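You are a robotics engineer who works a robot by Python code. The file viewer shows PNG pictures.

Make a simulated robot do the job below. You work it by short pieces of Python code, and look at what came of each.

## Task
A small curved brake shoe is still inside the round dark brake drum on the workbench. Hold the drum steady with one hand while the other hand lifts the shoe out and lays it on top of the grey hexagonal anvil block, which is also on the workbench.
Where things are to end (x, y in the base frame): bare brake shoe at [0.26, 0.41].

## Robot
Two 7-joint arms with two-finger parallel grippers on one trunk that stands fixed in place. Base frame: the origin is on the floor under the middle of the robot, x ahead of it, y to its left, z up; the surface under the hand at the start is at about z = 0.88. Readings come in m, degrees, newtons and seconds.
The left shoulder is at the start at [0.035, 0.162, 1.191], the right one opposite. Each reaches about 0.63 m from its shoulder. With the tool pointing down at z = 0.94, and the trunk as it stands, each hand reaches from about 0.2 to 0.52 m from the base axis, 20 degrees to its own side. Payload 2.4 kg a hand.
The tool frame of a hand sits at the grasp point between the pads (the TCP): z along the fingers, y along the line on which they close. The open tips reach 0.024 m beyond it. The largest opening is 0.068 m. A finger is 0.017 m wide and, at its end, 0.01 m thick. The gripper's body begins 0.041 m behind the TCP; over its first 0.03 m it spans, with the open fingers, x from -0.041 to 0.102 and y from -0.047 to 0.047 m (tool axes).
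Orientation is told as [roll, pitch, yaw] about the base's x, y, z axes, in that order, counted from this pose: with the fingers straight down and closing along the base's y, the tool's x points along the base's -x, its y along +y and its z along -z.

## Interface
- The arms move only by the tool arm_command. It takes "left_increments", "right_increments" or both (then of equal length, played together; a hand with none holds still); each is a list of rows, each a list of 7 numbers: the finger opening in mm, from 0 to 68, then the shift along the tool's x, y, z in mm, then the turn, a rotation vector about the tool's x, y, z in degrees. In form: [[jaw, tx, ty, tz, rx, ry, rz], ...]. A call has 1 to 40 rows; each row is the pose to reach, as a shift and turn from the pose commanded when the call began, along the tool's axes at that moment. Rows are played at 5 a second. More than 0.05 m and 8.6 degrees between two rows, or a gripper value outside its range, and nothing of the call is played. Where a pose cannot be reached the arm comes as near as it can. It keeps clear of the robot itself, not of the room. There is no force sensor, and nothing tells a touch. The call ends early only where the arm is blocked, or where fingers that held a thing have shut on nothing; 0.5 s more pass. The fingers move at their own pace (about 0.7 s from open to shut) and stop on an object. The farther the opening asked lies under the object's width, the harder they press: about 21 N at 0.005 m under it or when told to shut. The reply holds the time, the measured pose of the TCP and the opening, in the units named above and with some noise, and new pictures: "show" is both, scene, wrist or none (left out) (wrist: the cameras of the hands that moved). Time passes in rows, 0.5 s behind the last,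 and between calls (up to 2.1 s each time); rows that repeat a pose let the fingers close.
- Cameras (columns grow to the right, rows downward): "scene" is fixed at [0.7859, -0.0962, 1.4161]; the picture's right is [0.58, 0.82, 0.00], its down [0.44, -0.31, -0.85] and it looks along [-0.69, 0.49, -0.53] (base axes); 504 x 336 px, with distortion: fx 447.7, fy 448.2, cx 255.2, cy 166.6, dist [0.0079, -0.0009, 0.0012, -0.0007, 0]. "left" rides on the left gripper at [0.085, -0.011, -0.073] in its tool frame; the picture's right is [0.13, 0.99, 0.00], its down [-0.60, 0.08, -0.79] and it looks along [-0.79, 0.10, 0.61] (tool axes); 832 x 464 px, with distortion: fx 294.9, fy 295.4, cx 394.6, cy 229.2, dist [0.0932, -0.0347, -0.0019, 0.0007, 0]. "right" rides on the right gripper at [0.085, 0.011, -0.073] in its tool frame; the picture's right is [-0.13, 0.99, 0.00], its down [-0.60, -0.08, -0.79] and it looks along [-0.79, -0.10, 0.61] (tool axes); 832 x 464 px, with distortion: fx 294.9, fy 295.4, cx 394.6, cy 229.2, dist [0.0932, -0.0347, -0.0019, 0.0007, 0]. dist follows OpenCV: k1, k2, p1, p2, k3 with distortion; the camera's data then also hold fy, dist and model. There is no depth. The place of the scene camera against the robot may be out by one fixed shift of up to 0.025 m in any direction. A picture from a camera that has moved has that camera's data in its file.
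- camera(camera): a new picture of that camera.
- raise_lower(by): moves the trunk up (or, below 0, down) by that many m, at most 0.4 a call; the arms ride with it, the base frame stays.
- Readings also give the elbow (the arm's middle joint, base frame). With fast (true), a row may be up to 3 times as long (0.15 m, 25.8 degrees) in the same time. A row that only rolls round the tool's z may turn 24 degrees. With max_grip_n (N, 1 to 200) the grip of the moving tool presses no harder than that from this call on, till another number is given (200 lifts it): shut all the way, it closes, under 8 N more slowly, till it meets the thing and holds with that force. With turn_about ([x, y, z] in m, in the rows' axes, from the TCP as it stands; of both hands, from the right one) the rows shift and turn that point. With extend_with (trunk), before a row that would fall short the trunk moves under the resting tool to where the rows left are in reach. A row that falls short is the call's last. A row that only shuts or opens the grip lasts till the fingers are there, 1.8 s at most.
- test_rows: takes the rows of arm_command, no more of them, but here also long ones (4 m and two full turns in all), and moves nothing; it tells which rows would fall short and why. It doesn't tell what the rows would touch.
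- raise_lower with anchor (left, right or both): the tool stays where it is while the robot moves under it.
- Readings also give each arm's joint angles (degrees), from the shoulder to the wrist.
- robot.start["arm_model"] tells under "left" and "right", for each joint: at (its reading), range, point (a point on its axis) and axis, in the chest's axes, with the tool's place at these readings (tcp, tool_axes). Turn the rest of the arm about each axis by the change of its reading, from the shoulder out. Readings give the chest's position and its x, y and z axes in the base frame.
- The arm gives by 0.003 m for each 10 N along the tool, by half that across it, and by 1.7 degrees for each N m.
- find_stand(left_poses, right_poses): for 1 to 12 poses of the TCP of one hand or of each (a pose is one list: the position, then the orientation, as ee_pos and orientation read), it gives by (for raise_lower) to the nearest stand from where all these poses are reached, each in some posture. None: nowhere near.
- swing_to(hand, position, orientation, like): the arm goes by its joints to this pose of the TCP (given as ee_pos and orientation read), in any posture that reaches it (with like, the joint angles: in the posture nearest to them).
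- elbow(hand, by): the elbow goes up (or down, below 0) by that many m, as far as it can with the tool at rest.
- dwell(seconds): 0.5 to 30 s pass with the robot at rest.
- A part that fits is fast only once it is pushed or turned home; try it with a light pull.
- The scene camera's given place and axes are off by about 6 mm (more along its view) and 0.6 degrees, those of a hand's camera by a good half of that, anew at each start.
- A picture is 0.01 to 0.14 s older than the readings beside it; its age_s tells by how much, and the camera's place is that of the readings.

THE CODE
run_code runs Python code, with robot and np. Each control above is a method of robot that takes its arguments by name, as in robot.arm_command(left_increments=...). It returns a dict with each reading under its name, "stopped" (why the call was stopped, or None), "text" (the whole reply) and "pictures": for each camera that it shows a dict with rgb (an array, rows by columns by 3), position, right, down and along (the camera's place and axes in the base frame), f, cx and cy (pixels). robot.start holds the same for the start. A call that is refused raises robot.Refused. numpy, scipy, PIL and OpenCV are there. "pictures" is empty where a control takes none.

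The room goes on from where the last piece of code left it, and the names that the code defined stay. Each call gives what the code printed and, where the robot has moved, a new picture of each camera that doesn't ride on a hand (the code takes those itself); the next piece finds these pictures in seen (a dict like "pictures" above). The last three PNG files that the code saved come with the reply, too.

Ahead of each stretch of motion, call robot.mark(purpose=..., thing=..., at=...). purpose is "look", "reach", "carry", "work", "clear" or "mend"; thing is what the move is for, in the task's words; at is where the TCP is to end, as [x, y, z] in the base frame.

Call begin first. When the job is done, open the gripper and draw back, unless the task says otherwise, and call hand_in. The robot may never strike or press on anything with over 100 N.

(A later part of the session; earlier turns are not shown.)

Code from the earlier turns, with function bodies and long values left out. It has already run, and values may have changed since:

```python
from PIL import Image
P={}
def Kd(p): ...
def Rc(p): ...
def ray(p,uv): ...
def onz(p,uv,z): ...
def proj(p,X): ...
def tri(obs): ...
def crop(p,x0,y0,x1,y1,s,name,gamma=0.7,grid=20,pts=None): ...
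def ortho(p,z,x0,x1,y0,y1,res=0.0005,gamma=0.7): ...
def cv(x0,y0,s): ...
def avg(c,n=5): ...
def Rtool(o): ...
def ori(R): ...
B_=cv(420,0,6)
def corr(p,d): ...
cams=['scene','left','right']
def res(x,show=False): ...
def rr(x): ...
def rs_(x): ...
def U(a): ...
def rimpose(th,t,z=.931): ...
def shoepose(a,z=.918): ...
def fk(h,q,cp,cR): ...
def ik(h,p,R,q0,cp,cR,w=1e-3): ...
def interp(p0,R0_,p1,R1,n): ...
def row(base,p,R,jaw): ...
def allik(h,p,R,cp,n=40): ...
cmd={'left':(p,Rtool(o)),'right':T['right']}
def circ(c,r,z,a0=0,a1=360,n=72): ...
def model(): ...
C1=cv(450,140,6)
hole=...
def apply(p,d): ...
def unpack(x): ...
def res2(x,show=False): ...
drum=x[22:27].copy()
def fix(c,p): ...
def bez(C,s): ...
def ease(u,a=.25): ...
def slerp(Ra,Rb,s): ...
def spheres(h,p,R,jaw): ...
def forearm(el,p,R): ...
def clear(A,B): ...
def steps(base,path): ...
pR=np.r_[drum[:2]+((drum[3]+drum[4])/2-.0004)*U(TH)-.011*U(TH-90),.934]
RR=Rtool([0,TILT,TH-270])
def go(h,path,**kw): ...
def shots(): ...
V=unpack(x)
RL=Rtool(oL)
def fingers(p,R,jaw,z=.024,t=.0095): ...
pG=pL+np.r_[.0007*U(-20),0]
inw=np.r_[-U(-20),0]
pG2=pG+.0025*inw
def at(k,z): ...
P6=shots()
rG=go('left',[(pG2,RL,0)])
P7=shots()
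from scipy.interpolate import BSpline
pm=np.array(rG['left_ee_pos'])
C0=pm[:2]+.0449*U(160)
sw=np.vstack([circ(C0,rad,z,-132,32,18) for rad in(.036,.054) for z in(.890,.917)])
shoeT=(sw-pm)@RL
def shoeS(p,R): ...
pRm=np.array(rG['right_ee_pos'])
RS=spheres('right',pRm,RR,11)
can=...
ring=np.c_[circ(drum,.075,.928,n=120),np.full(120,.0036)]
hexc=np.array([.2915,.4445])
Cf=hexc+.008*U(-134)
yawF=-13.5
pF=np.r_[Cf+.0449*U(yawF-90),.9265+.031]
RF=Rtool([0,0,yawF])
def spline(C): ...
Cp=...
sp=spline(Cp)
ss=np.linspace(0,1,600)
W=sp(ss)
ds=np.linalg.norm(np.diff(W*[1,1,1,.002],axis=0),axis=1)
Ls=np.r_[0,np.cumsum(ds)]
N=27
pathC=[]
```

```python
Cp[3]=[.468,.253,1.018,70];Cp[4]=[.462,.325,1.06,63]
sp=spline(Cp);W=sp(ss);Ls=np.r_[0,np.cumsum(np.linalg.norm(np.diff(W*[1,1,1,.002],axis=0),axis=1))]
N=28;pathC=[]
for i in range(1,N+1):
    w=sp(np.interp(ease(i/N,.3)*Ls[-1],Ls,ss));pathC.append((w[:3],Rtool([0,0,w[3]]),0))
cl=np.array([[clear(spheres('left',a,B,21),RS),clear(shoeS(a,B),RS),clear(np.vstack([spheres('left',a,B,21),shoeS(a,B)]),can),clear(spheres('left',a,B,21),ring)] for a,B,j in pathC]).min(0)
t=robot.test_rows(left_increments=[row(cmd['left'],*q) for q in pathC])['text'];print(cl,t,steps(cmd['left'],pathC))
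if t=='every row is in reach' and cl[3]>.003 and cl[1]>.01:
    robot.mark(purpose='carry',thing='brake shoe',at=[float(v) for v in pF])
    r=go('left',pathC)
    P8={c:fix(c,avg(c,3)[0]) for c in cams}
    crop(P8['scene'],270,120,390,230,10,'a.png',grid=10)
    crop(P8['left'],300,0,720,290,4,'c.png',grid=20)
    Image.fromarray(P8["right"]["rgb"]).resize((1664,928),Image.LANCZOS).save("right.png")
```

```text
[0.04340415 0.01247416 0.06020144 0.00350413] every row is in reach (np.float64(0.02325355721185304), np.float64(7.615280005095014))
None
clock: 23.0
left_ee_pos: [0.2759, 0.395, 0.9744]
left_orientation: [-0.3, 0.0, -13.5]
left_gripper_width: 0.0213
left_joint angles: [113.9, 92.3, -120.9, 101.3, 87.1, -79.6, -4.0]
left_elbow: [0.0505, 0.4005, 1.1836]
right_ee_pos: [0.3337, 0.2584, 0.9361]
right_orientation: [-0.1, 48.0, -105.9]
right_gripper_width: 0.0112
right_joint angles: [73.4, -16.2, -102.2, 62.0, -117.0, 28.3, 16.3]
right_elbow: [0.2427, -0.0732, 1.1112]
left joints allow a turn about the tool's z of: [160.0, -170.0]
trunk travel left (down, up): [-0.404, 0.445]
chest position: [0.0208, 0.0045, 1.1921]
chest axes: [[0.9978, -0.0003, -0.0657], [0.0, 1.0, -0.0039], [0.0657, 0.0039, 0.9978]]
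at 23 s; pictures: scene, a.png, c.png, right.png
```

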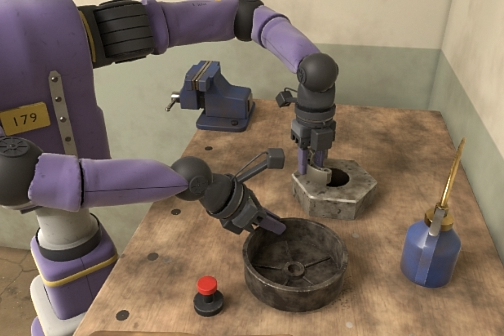

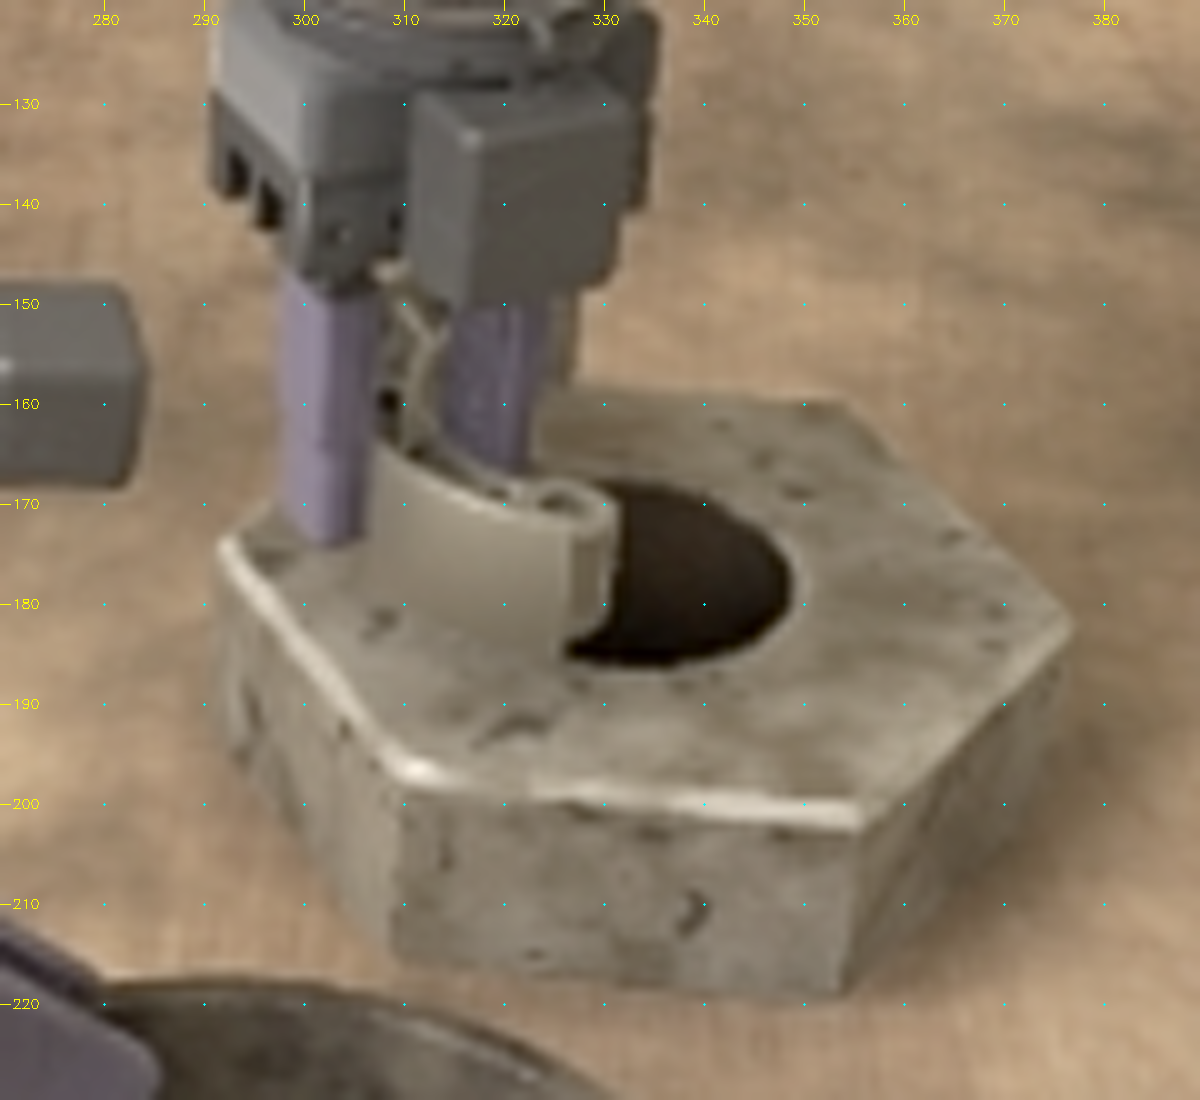

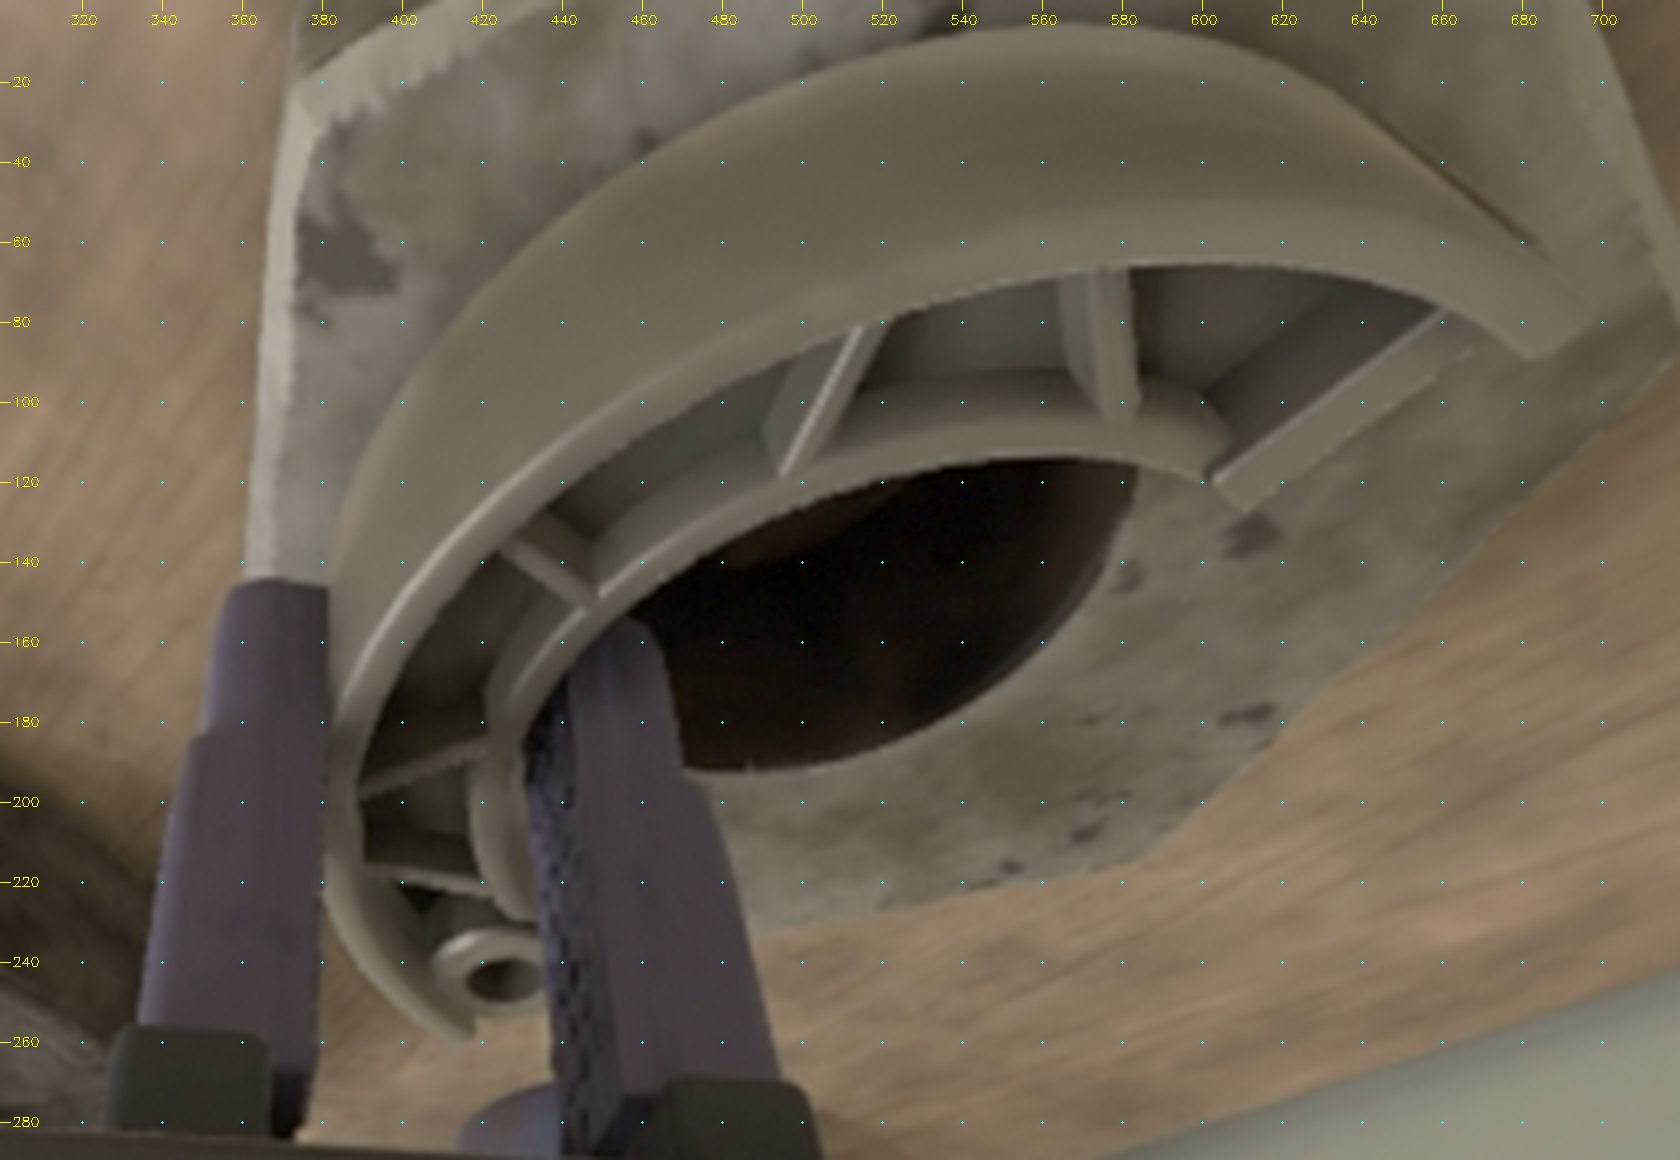

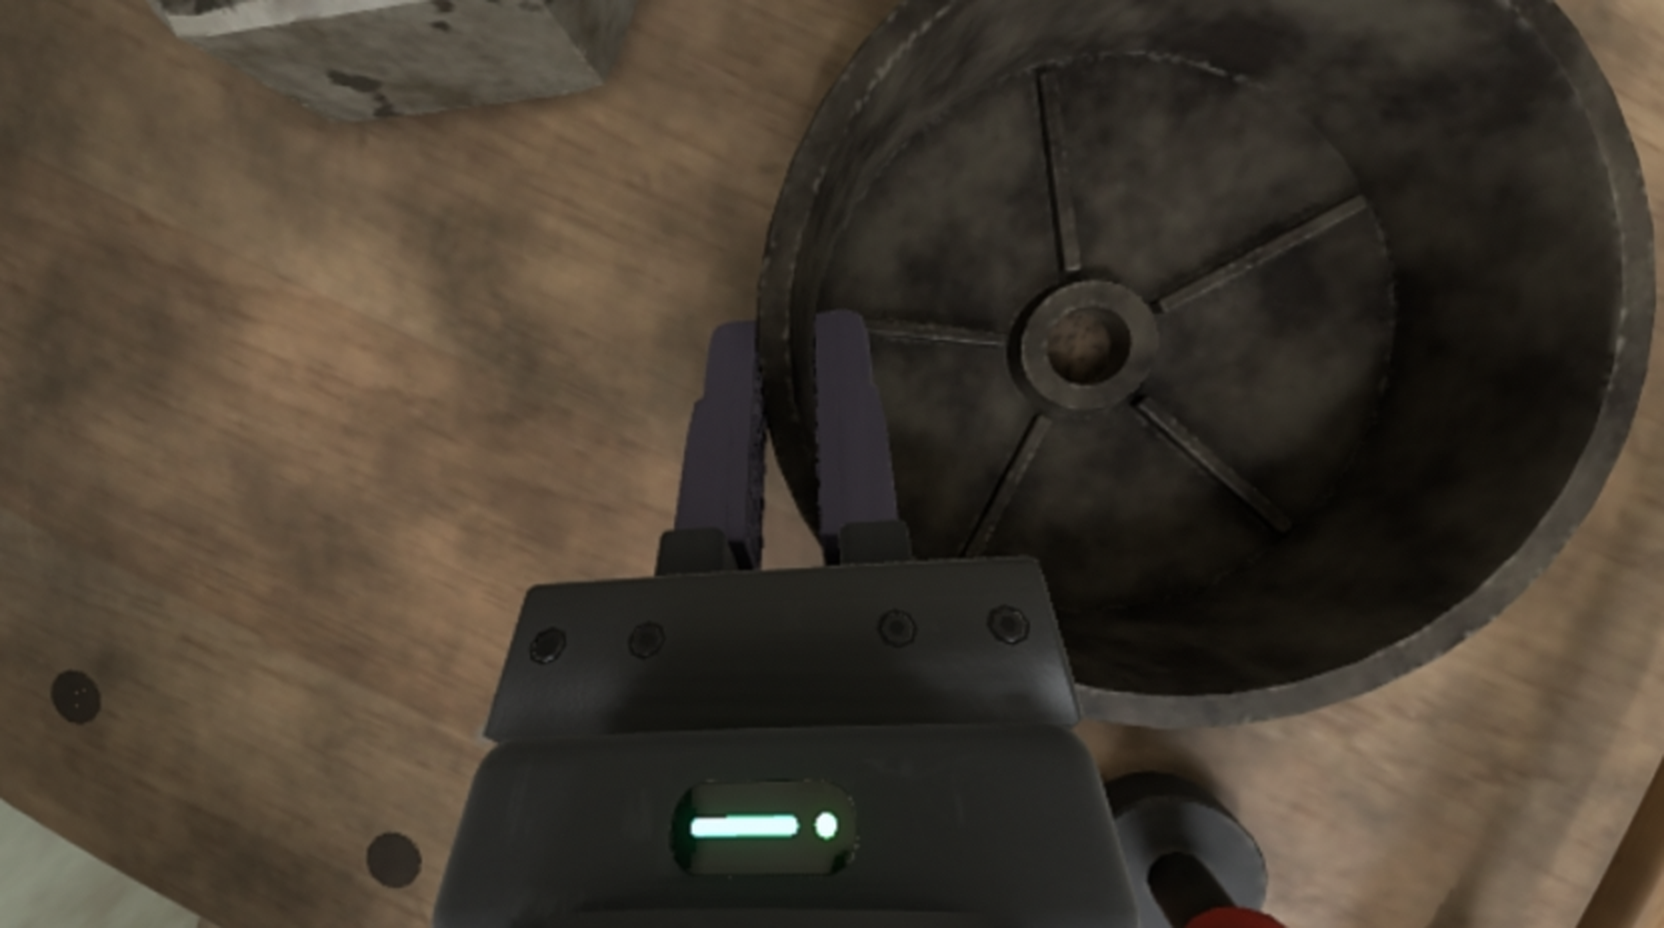

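```python
E8=cv(300,0,4);S8=cv(270,120,10)
pm=np.array(r['left_ee_pos']);Rm=Rtool(r['left_orientation'])
print('cam in tool',Rm.T@(P8['left']['position']-pm))
tip,e=tri([(P8['scene'],S8(570,530)),(P8['left'],E8(466,1036))]);print('tip top',tip,e)
for H in(.026,.028,.03,.032):print(H,(proj(P8['scene'],tip-[0,0,H])[0]-proj(P8['scene'],tip)[0])*10+[570,530])
def cfit(W):
    A=np.c_[2*W[:,:2],np.ones(len(W))];s=np.linalg.lstsq(A,(W[:,:2]**2).sum(1),rcond=None)[0];return np.r_[s[:2],np.sqrt(s[2]+s[0]**2+s[1]**2)].round(4)
bot=[E8(*q) for q in[(330,560),(360,445),(430,335),(560,205),(720,105),(900,45),(1060,24),(1200,36),(1320,82)]]
for z in(.940,.942,.944,.946):print('bottom',z,cfit(onz(P8['left'],bot,z)))
topi=[E8(*q) for q in[(530,720),(600,630),(720,553),(880,485),(1050,457),(1190,475)]]
for z in(.964,.966):print('inner top',z,cfit(onz(P8['left'],topi,z)))
hl=[E8(*q) for q in[(700,769),(780,771),(900,748),(1020,680),(1105,580),(1138,480)]]
for z in(.924,.926,.928):print('hole',z,cfit(onz(P8['left'],hl,z)),cfit(onz(V['scene'],hole['scene'],z)))
print(tri([(P8['left'],E8(1086,835)),(V['left'],B_(853,342)),(P8['scene'],S8(995,612))]))
print(tri([(P8['left'],E8(1248,715)),(V['left'],B_(1014,193)),(P8['scene'],S8(953,536))]))
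print(tri([(P8['left'],E8(1250,533)),(P8['scene'],S8(797,491))]))
print(tri([(P8['left'],E8(342,255)),(P8['scene'],S8(272,555)),(V['left1'],C1(1330,322))]))
print(tri([(P8['left'],E8(300,110)),(P8['scene'],S8(228,545)),(V['left1'],C1(1415,290))]))
```

```text
cam in tool [ 0.0807711  -0.01541652 -0.07088598]
tip top [0.31821521 0.39595177 0.96860155] [0.0002, 0.0002]
0.026 [557.65483216 651.7815818 ]
0.028 [556.7229638  660.97602792]
0.03 [555.79358084 670.14620693]
0.032 [554.86667317 679.29221661]
bottom 0.94 [0.2846 0.4369 0.0543]
bottom 0.942 [0.2829 0.4362 0.0532]
bottom 0.944 [0.2811 0.4354 0.0522]
bottom 0.946 [0.2794 0.4347 0.0512]
inner top 0.964 [0.2866 0.4382 0.0373]
inner top 0.966 [0.2843 0.4373 0.0364]
hole 0.924 [0.2916 0.4435 0.0317] [0.2859 0.444  0.0326]
hole 0.926 [0.29   0.4428 0.0312] [0.288  0.4417 0.0325]
hole 0.928 [0.2883 0.4421 0.0307] [0.2901 0.4395 0.0323]
(array([0.34027443, 0.48832154, 0.92643675]), [0.001, 0.0009, 0.0006])
(array([0.31788316, 0.50045344, 0.92656858]), [0.0012, 0.0007, 0.0009])
(array([0.28833558, 0.48790099, 0.92631724]), [0.0009, 0.0009])
(array([0.24610476, 0.38973846, 0.9269724 ]), [0.0005, 0.0006, 0.0002])
(array([0.23556899, 0.38768723, 0.92459296]), [0.0009, 0.0006, 0.0005])
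at 23 s; pictures: none, as the robot has not moved
```

```python
pF2=pF.copy();pF2[2]=.958
p0=cmd['left'][0]
robot.mark(purpose='carry',thing='brake shoe',at=[float(v) for v in pF2])
r=go('left',[(p0+(pF2-p0)*s,RF,0) for s in(.25,.6,.87,1)])
P9={c:fix(c,avg(c,2)[0]) for c in cams}
crop(P9['scene'],270,120,390,230,10,'a.png',grid=10)
crop(P9['left'],300,0,720,290,4,'c.png',grid=20)
print(P9['left']['position']-P8['left']['position'])
```

```text
None
clock: 24.3
left_ee_pos: [0.2758, 0.3953, 0.958]
left_orientation: [0.2, 0.1, -13.5]
left_gripper_width: 0.0213
left_joint angles: [111.5, 91.1, -122.5, 100.7, 86.6, -75.8, -3.4]
left_elbow: [0.055, 0.401, 1.1833]
right_ee_pos: [0.3336, 0.2583, 0.9361]
right_orientation: [-0.3, 47.9, -105.8]
right_gripper_width: 0.0112
right_joint angles: [73.4, -16.3, -102.2, 62.0, -116.9, 28.3, 16.2]
right_elbow: [0.2427, -0.0732, 1.1112]
left joints allow a turn about the tool's z of: [160.0, -170.0]
trunk travel left (down, up): [-0.404, 0.445]
chest position: [0.0207, 0.0043, 1.1921]
chest axes: [[0.9978, -0.0002, -0.0656], [0.0, 1.0, -0.0038], [0.0656, 0.0038, 0.9978]]
[-0.00032269 -0.0003941  -0.01494362]
at 24 s; pictures: scene, a.png, c.png
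```

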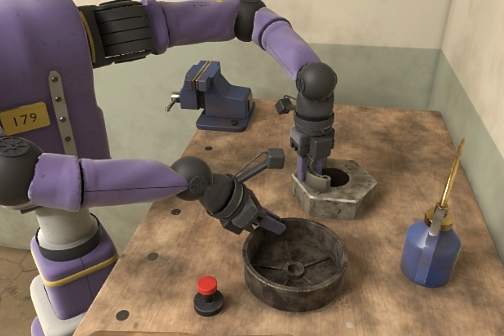

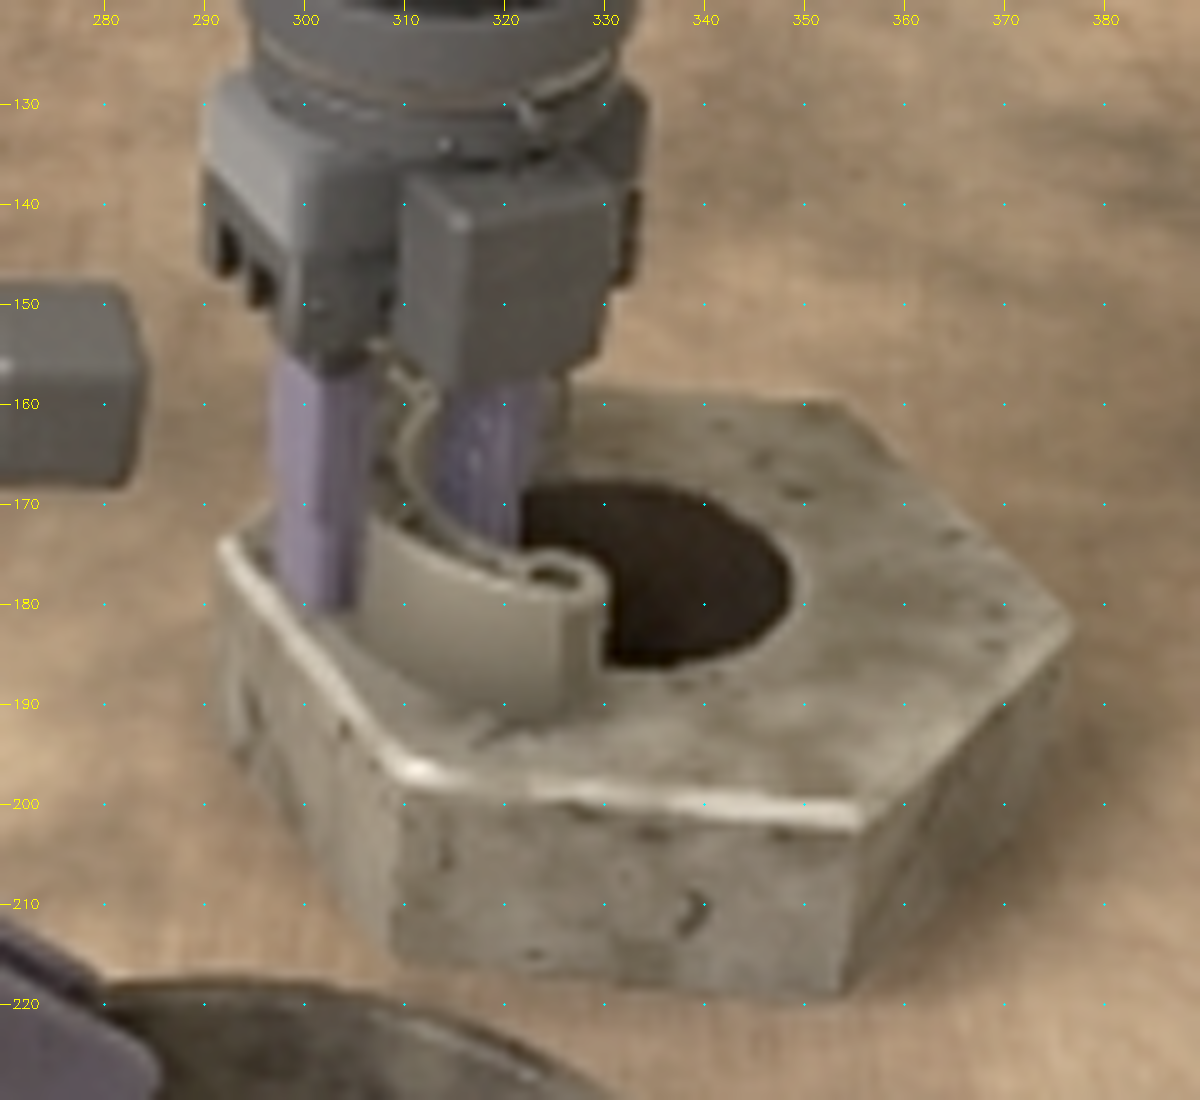

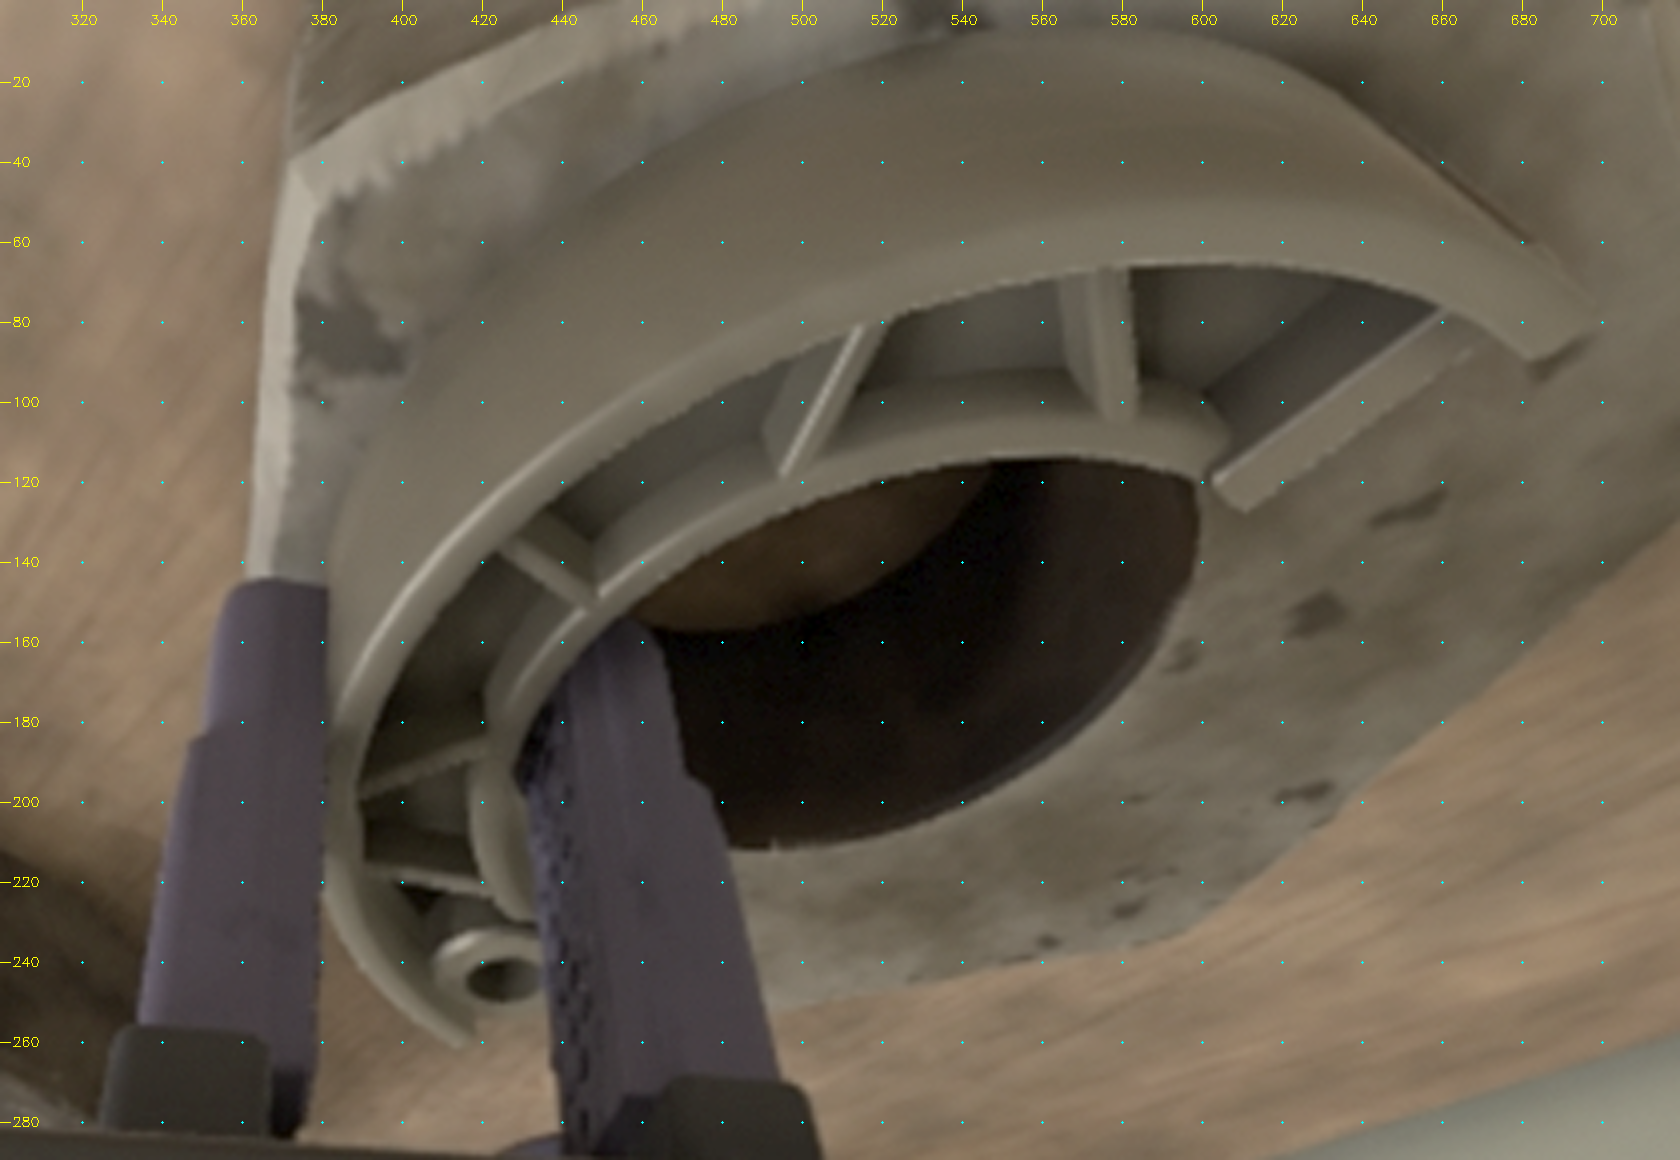

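```python
pUp=pF2+[0,0,.105];pd=pF2-[0,0,.0008]
robot.mark(purpose='clear',thing='brake shoe',at=[float(v) for v in pUp])
N=8
path=[(pd,RF,0),(pd,RF,42)]+[(pd+(pUp-pd)*ease(i/N,.4),RF,42) for i in range(1,N+1)]
t=robot.test_rows(left_increments=[row(cmd['left'],*q) for q in path])['text'];print(t)
if t=='every row is in reach':
    r=go('left',path)
    P10={c:fix(c,avg(c,2)[0]) for c in cams}
    crop(P10['scene'],270,120,390,230,10,'a.png',grid=10)
    crop(P10['left'],300,0,720,290,4,'c.png',grid=20)
```

```text
every row is in reach
None
clock: 27.1
left_ee_pos: [0.2746, 0.395, 1.0631]
left_orientation: [-0.1, 0.2, -13.5]
left_gripper_width: 0.0422
left_joint angles: [120.3, 92.3, -106.2, 102.0, 91.0, -100.6, -3.6]
left_elbow: [0.0511, 0.4021, 1.1933]
right_ee_pos: [0.3336, 0.2583, 0.9361]
right_orientation: [-0.4, 48.1, -105.9]
right_gripper_width: 0.0112
right_joint angles: [73.4, -16.3, -102.2, 62.0, -116.9, 28.3, 16.2]
right_elbow: [0.2427, -0.0732, 1.1112]
left joints allow a turn about the tool's z of: [160.0, -170.0]
trunk travel left (down, up): [-0.404, 0.445]
chest position: [0.0207, 0.0043, 1.1921]
chest axes: [[0.9978, -0.0002, -0.0656], [-0.0001, 1.0, -0.0037], [0.0656, 0.0037, 0.9978]]
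at 27 s; pictures: scene, a.png, c.png
```

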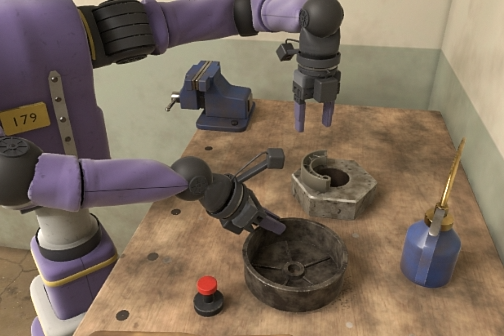

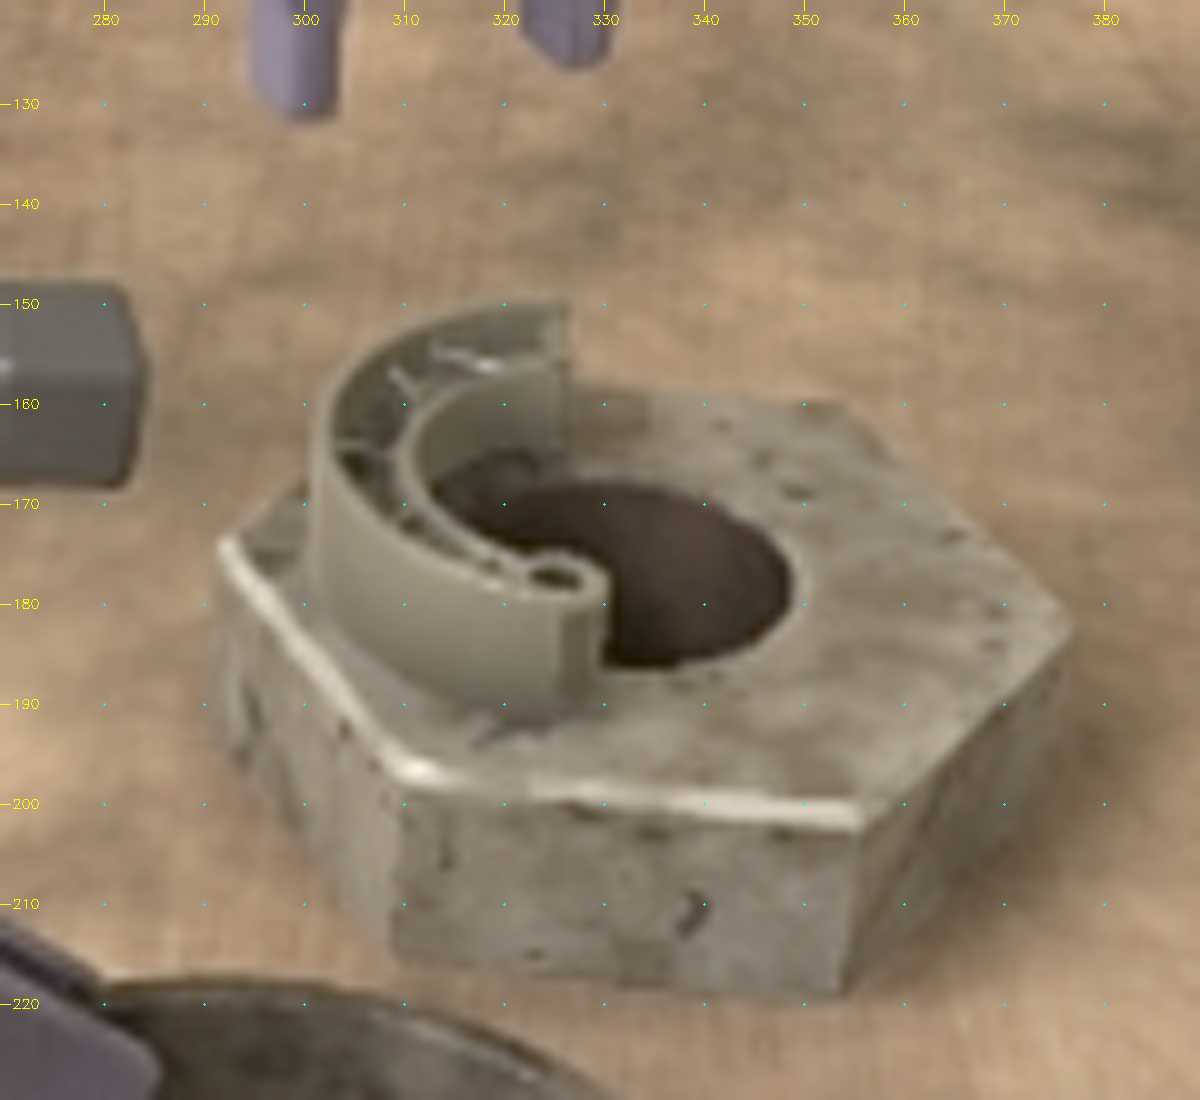

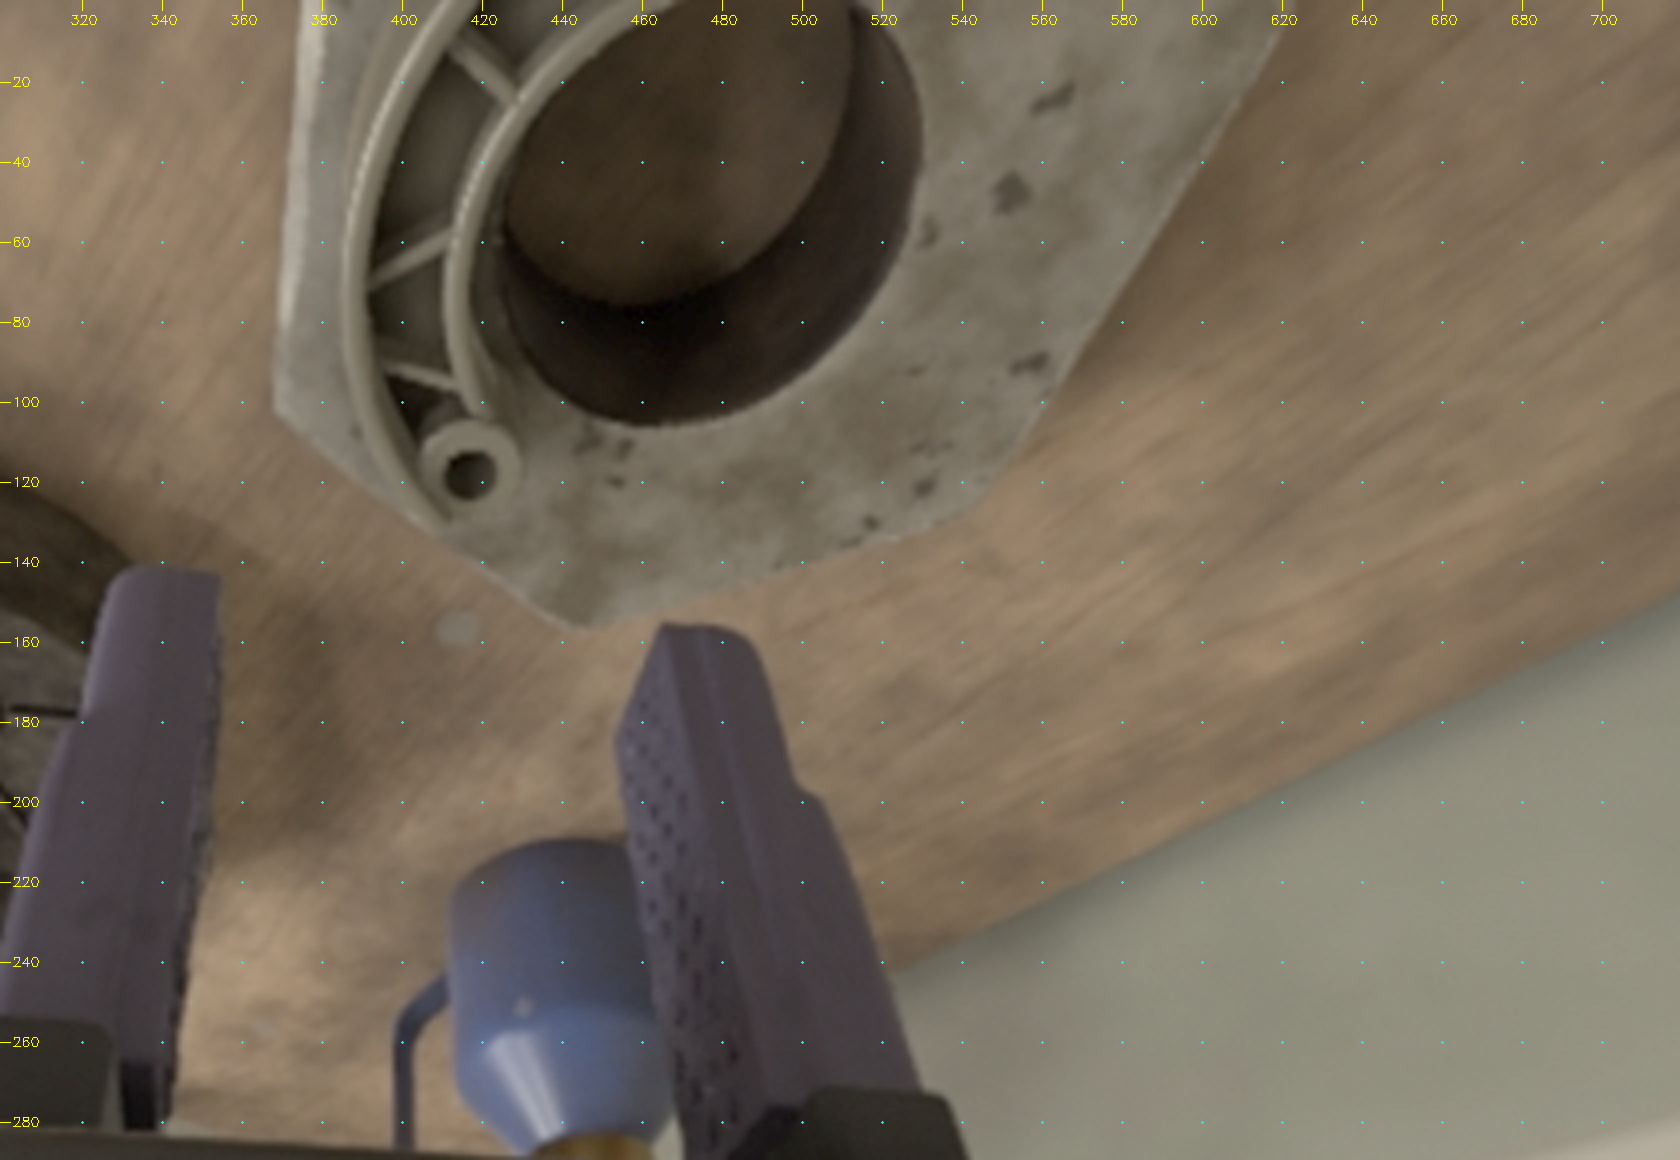

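```python
pB=pR+[-.012,-.08,.115];N=10
path=[(pR,RR,32)]+[(bez([pR,pR+[0,0,.06],pB],ease(i/N,.4)),RR,32+(50-32)*min(1,max(0,(i-4)/4))) for i in range(1,N+1)]
t=robot.test_rows(right_increments=[row(cmd['right'],*q) for q in path])['text'];print(t)
if t=='every row is in reach':
    robot.mark(purpose='clear',thing='brake drum',at=[float(v) for v in pB])
    r=go('right',path)
    P11={c:fix(c,avg(c,2)[0]) for c in cams}
    W=onz(P11['scene'],[S8(*q) for q in[(568,297),(450,308),(365,350),(318,410),(312,460),(345,520),(430,575),(560,602)]],.9535)
    c=cfit(W);print('arc',c,'middle',c[:2]+.045*U(-134.5),'centroid',c[:2]+.032*U(-134.5))
    Image.fromarray(P11["scene"]["rgb"]).resize((1512,1008),Image.LANCZOS).save("scene.png")
    Image.fromarray(np.clip(np.abs(P11["scene"]["rgb"].astype(int)-P['scene']['rgb'])*3,0,255).astype(np.uint8)).resize((1008,672)).save("a.png")
    Image.fromarray(P11["right"]["rgb"]).resize((1248,696),Image.LANCZOS).save("right.png")
```

```text
every row is in reach
None
clock: 30.8
left_ee_pos: [0.2746, 0.3949, 1.0629]
left_orientation: [0.0, 0.2, -13.5]
left_gripper_width: 0.0422
left_joint angles: [120.4, 92.2, -106.2, 101.6, 91.0, -100.7, -3.9]
left_elbow: [0.051, 0.401, 1.1894]
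right_ee_pos: [0.3215, 0.1793, 1.0502]
right_orientation: [-0.1, 47.8, -106.0]
right_gripper_width: 0.0499
right_joint angles: [90.5, 6.7, -93.2, 101.2, -116.2, 43.3, 30.9]
right_elbow: [0.2736, -0.1631, 1.1754]
right joints allow a turn about the tool's z of: [180.0, -280.0]
trunk travel left (down, up): [-0.404, 0.445]
chest position: [0.0198, 0.0035, 1.1908]
chest axes: [[0.9978, -0.0002, -0.0657], [0.0, 1.0, -0.0029], [0.0657, 0.0028, 0.9978]]
arc [0.2847 0.4378 0.0558] middle [0.25315908 0.40570373] centroid [0.2622709  0.41497599]
at 31 s; pictures: scene, scene.png, a.png, right.png
```

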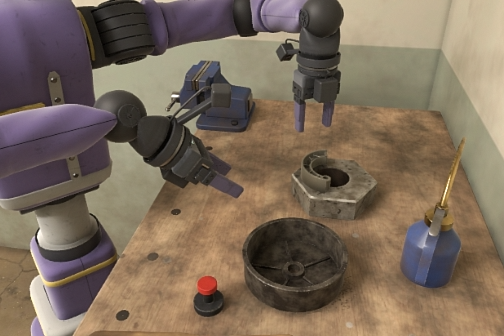

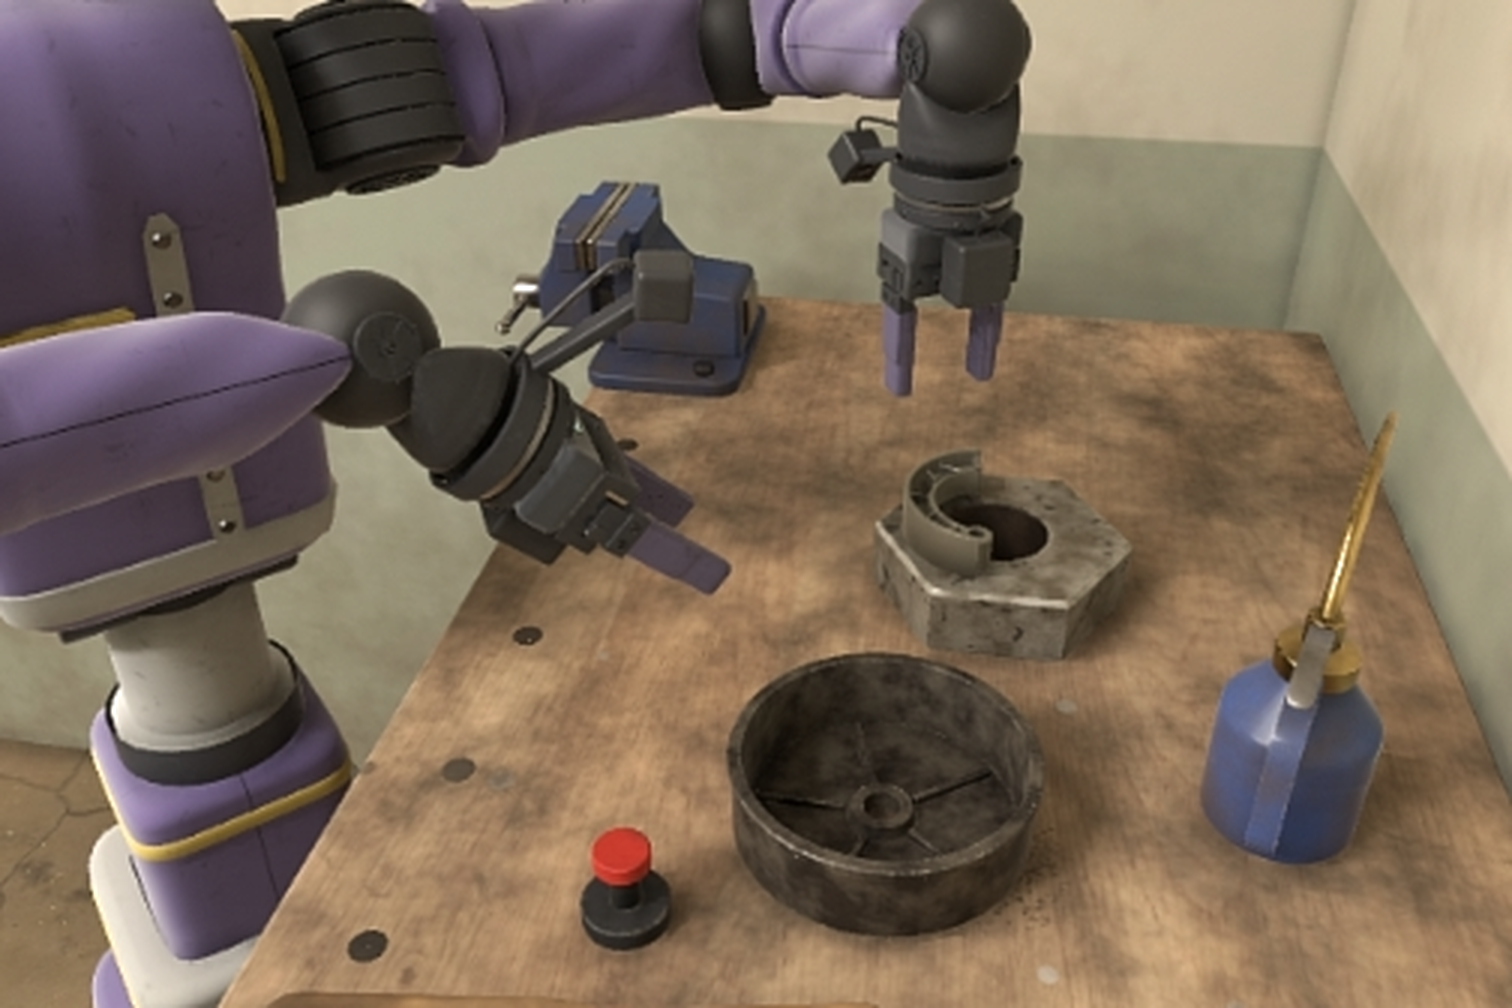

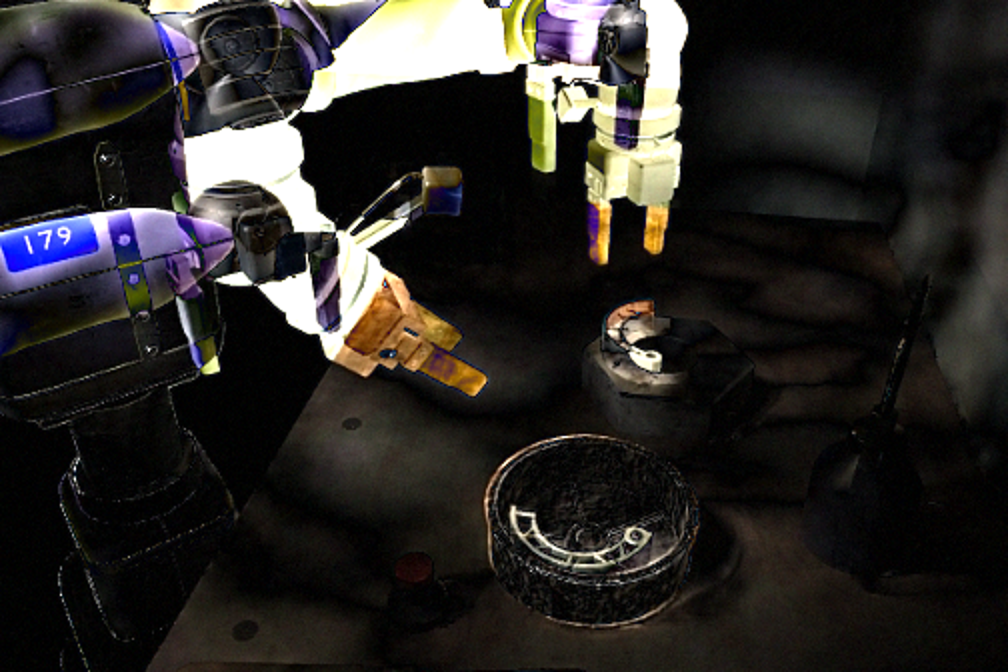

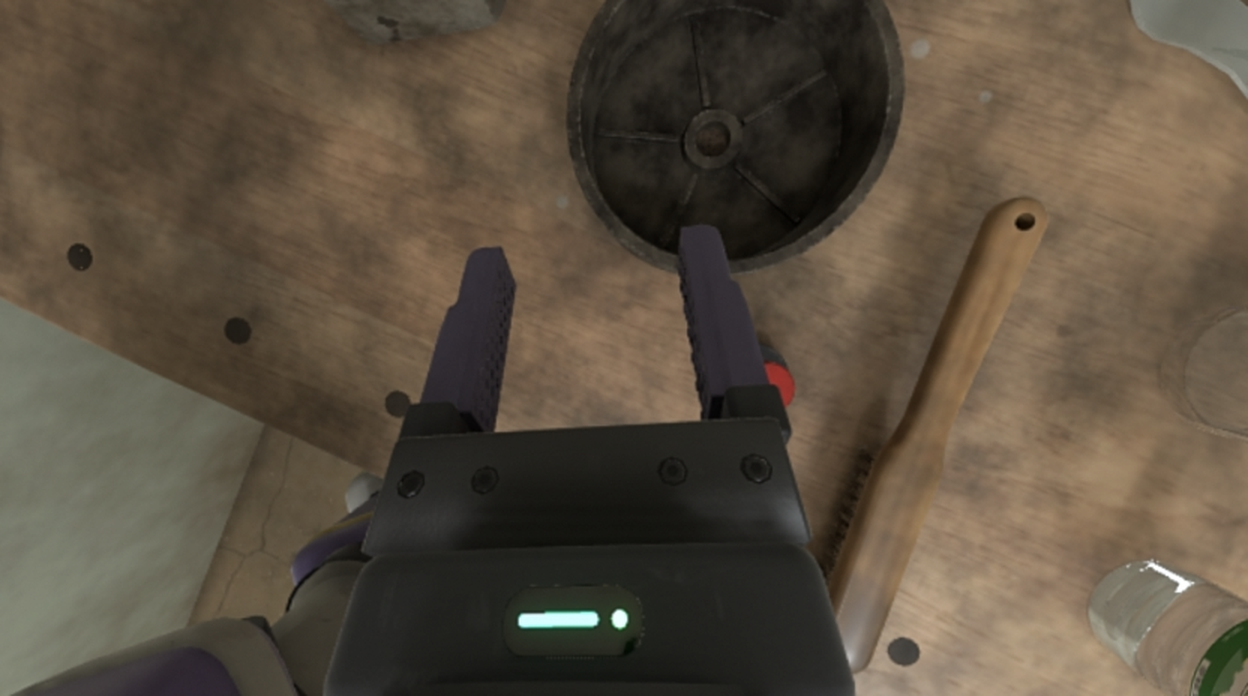

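Request:
hand_in()

```text
Handed in.
```

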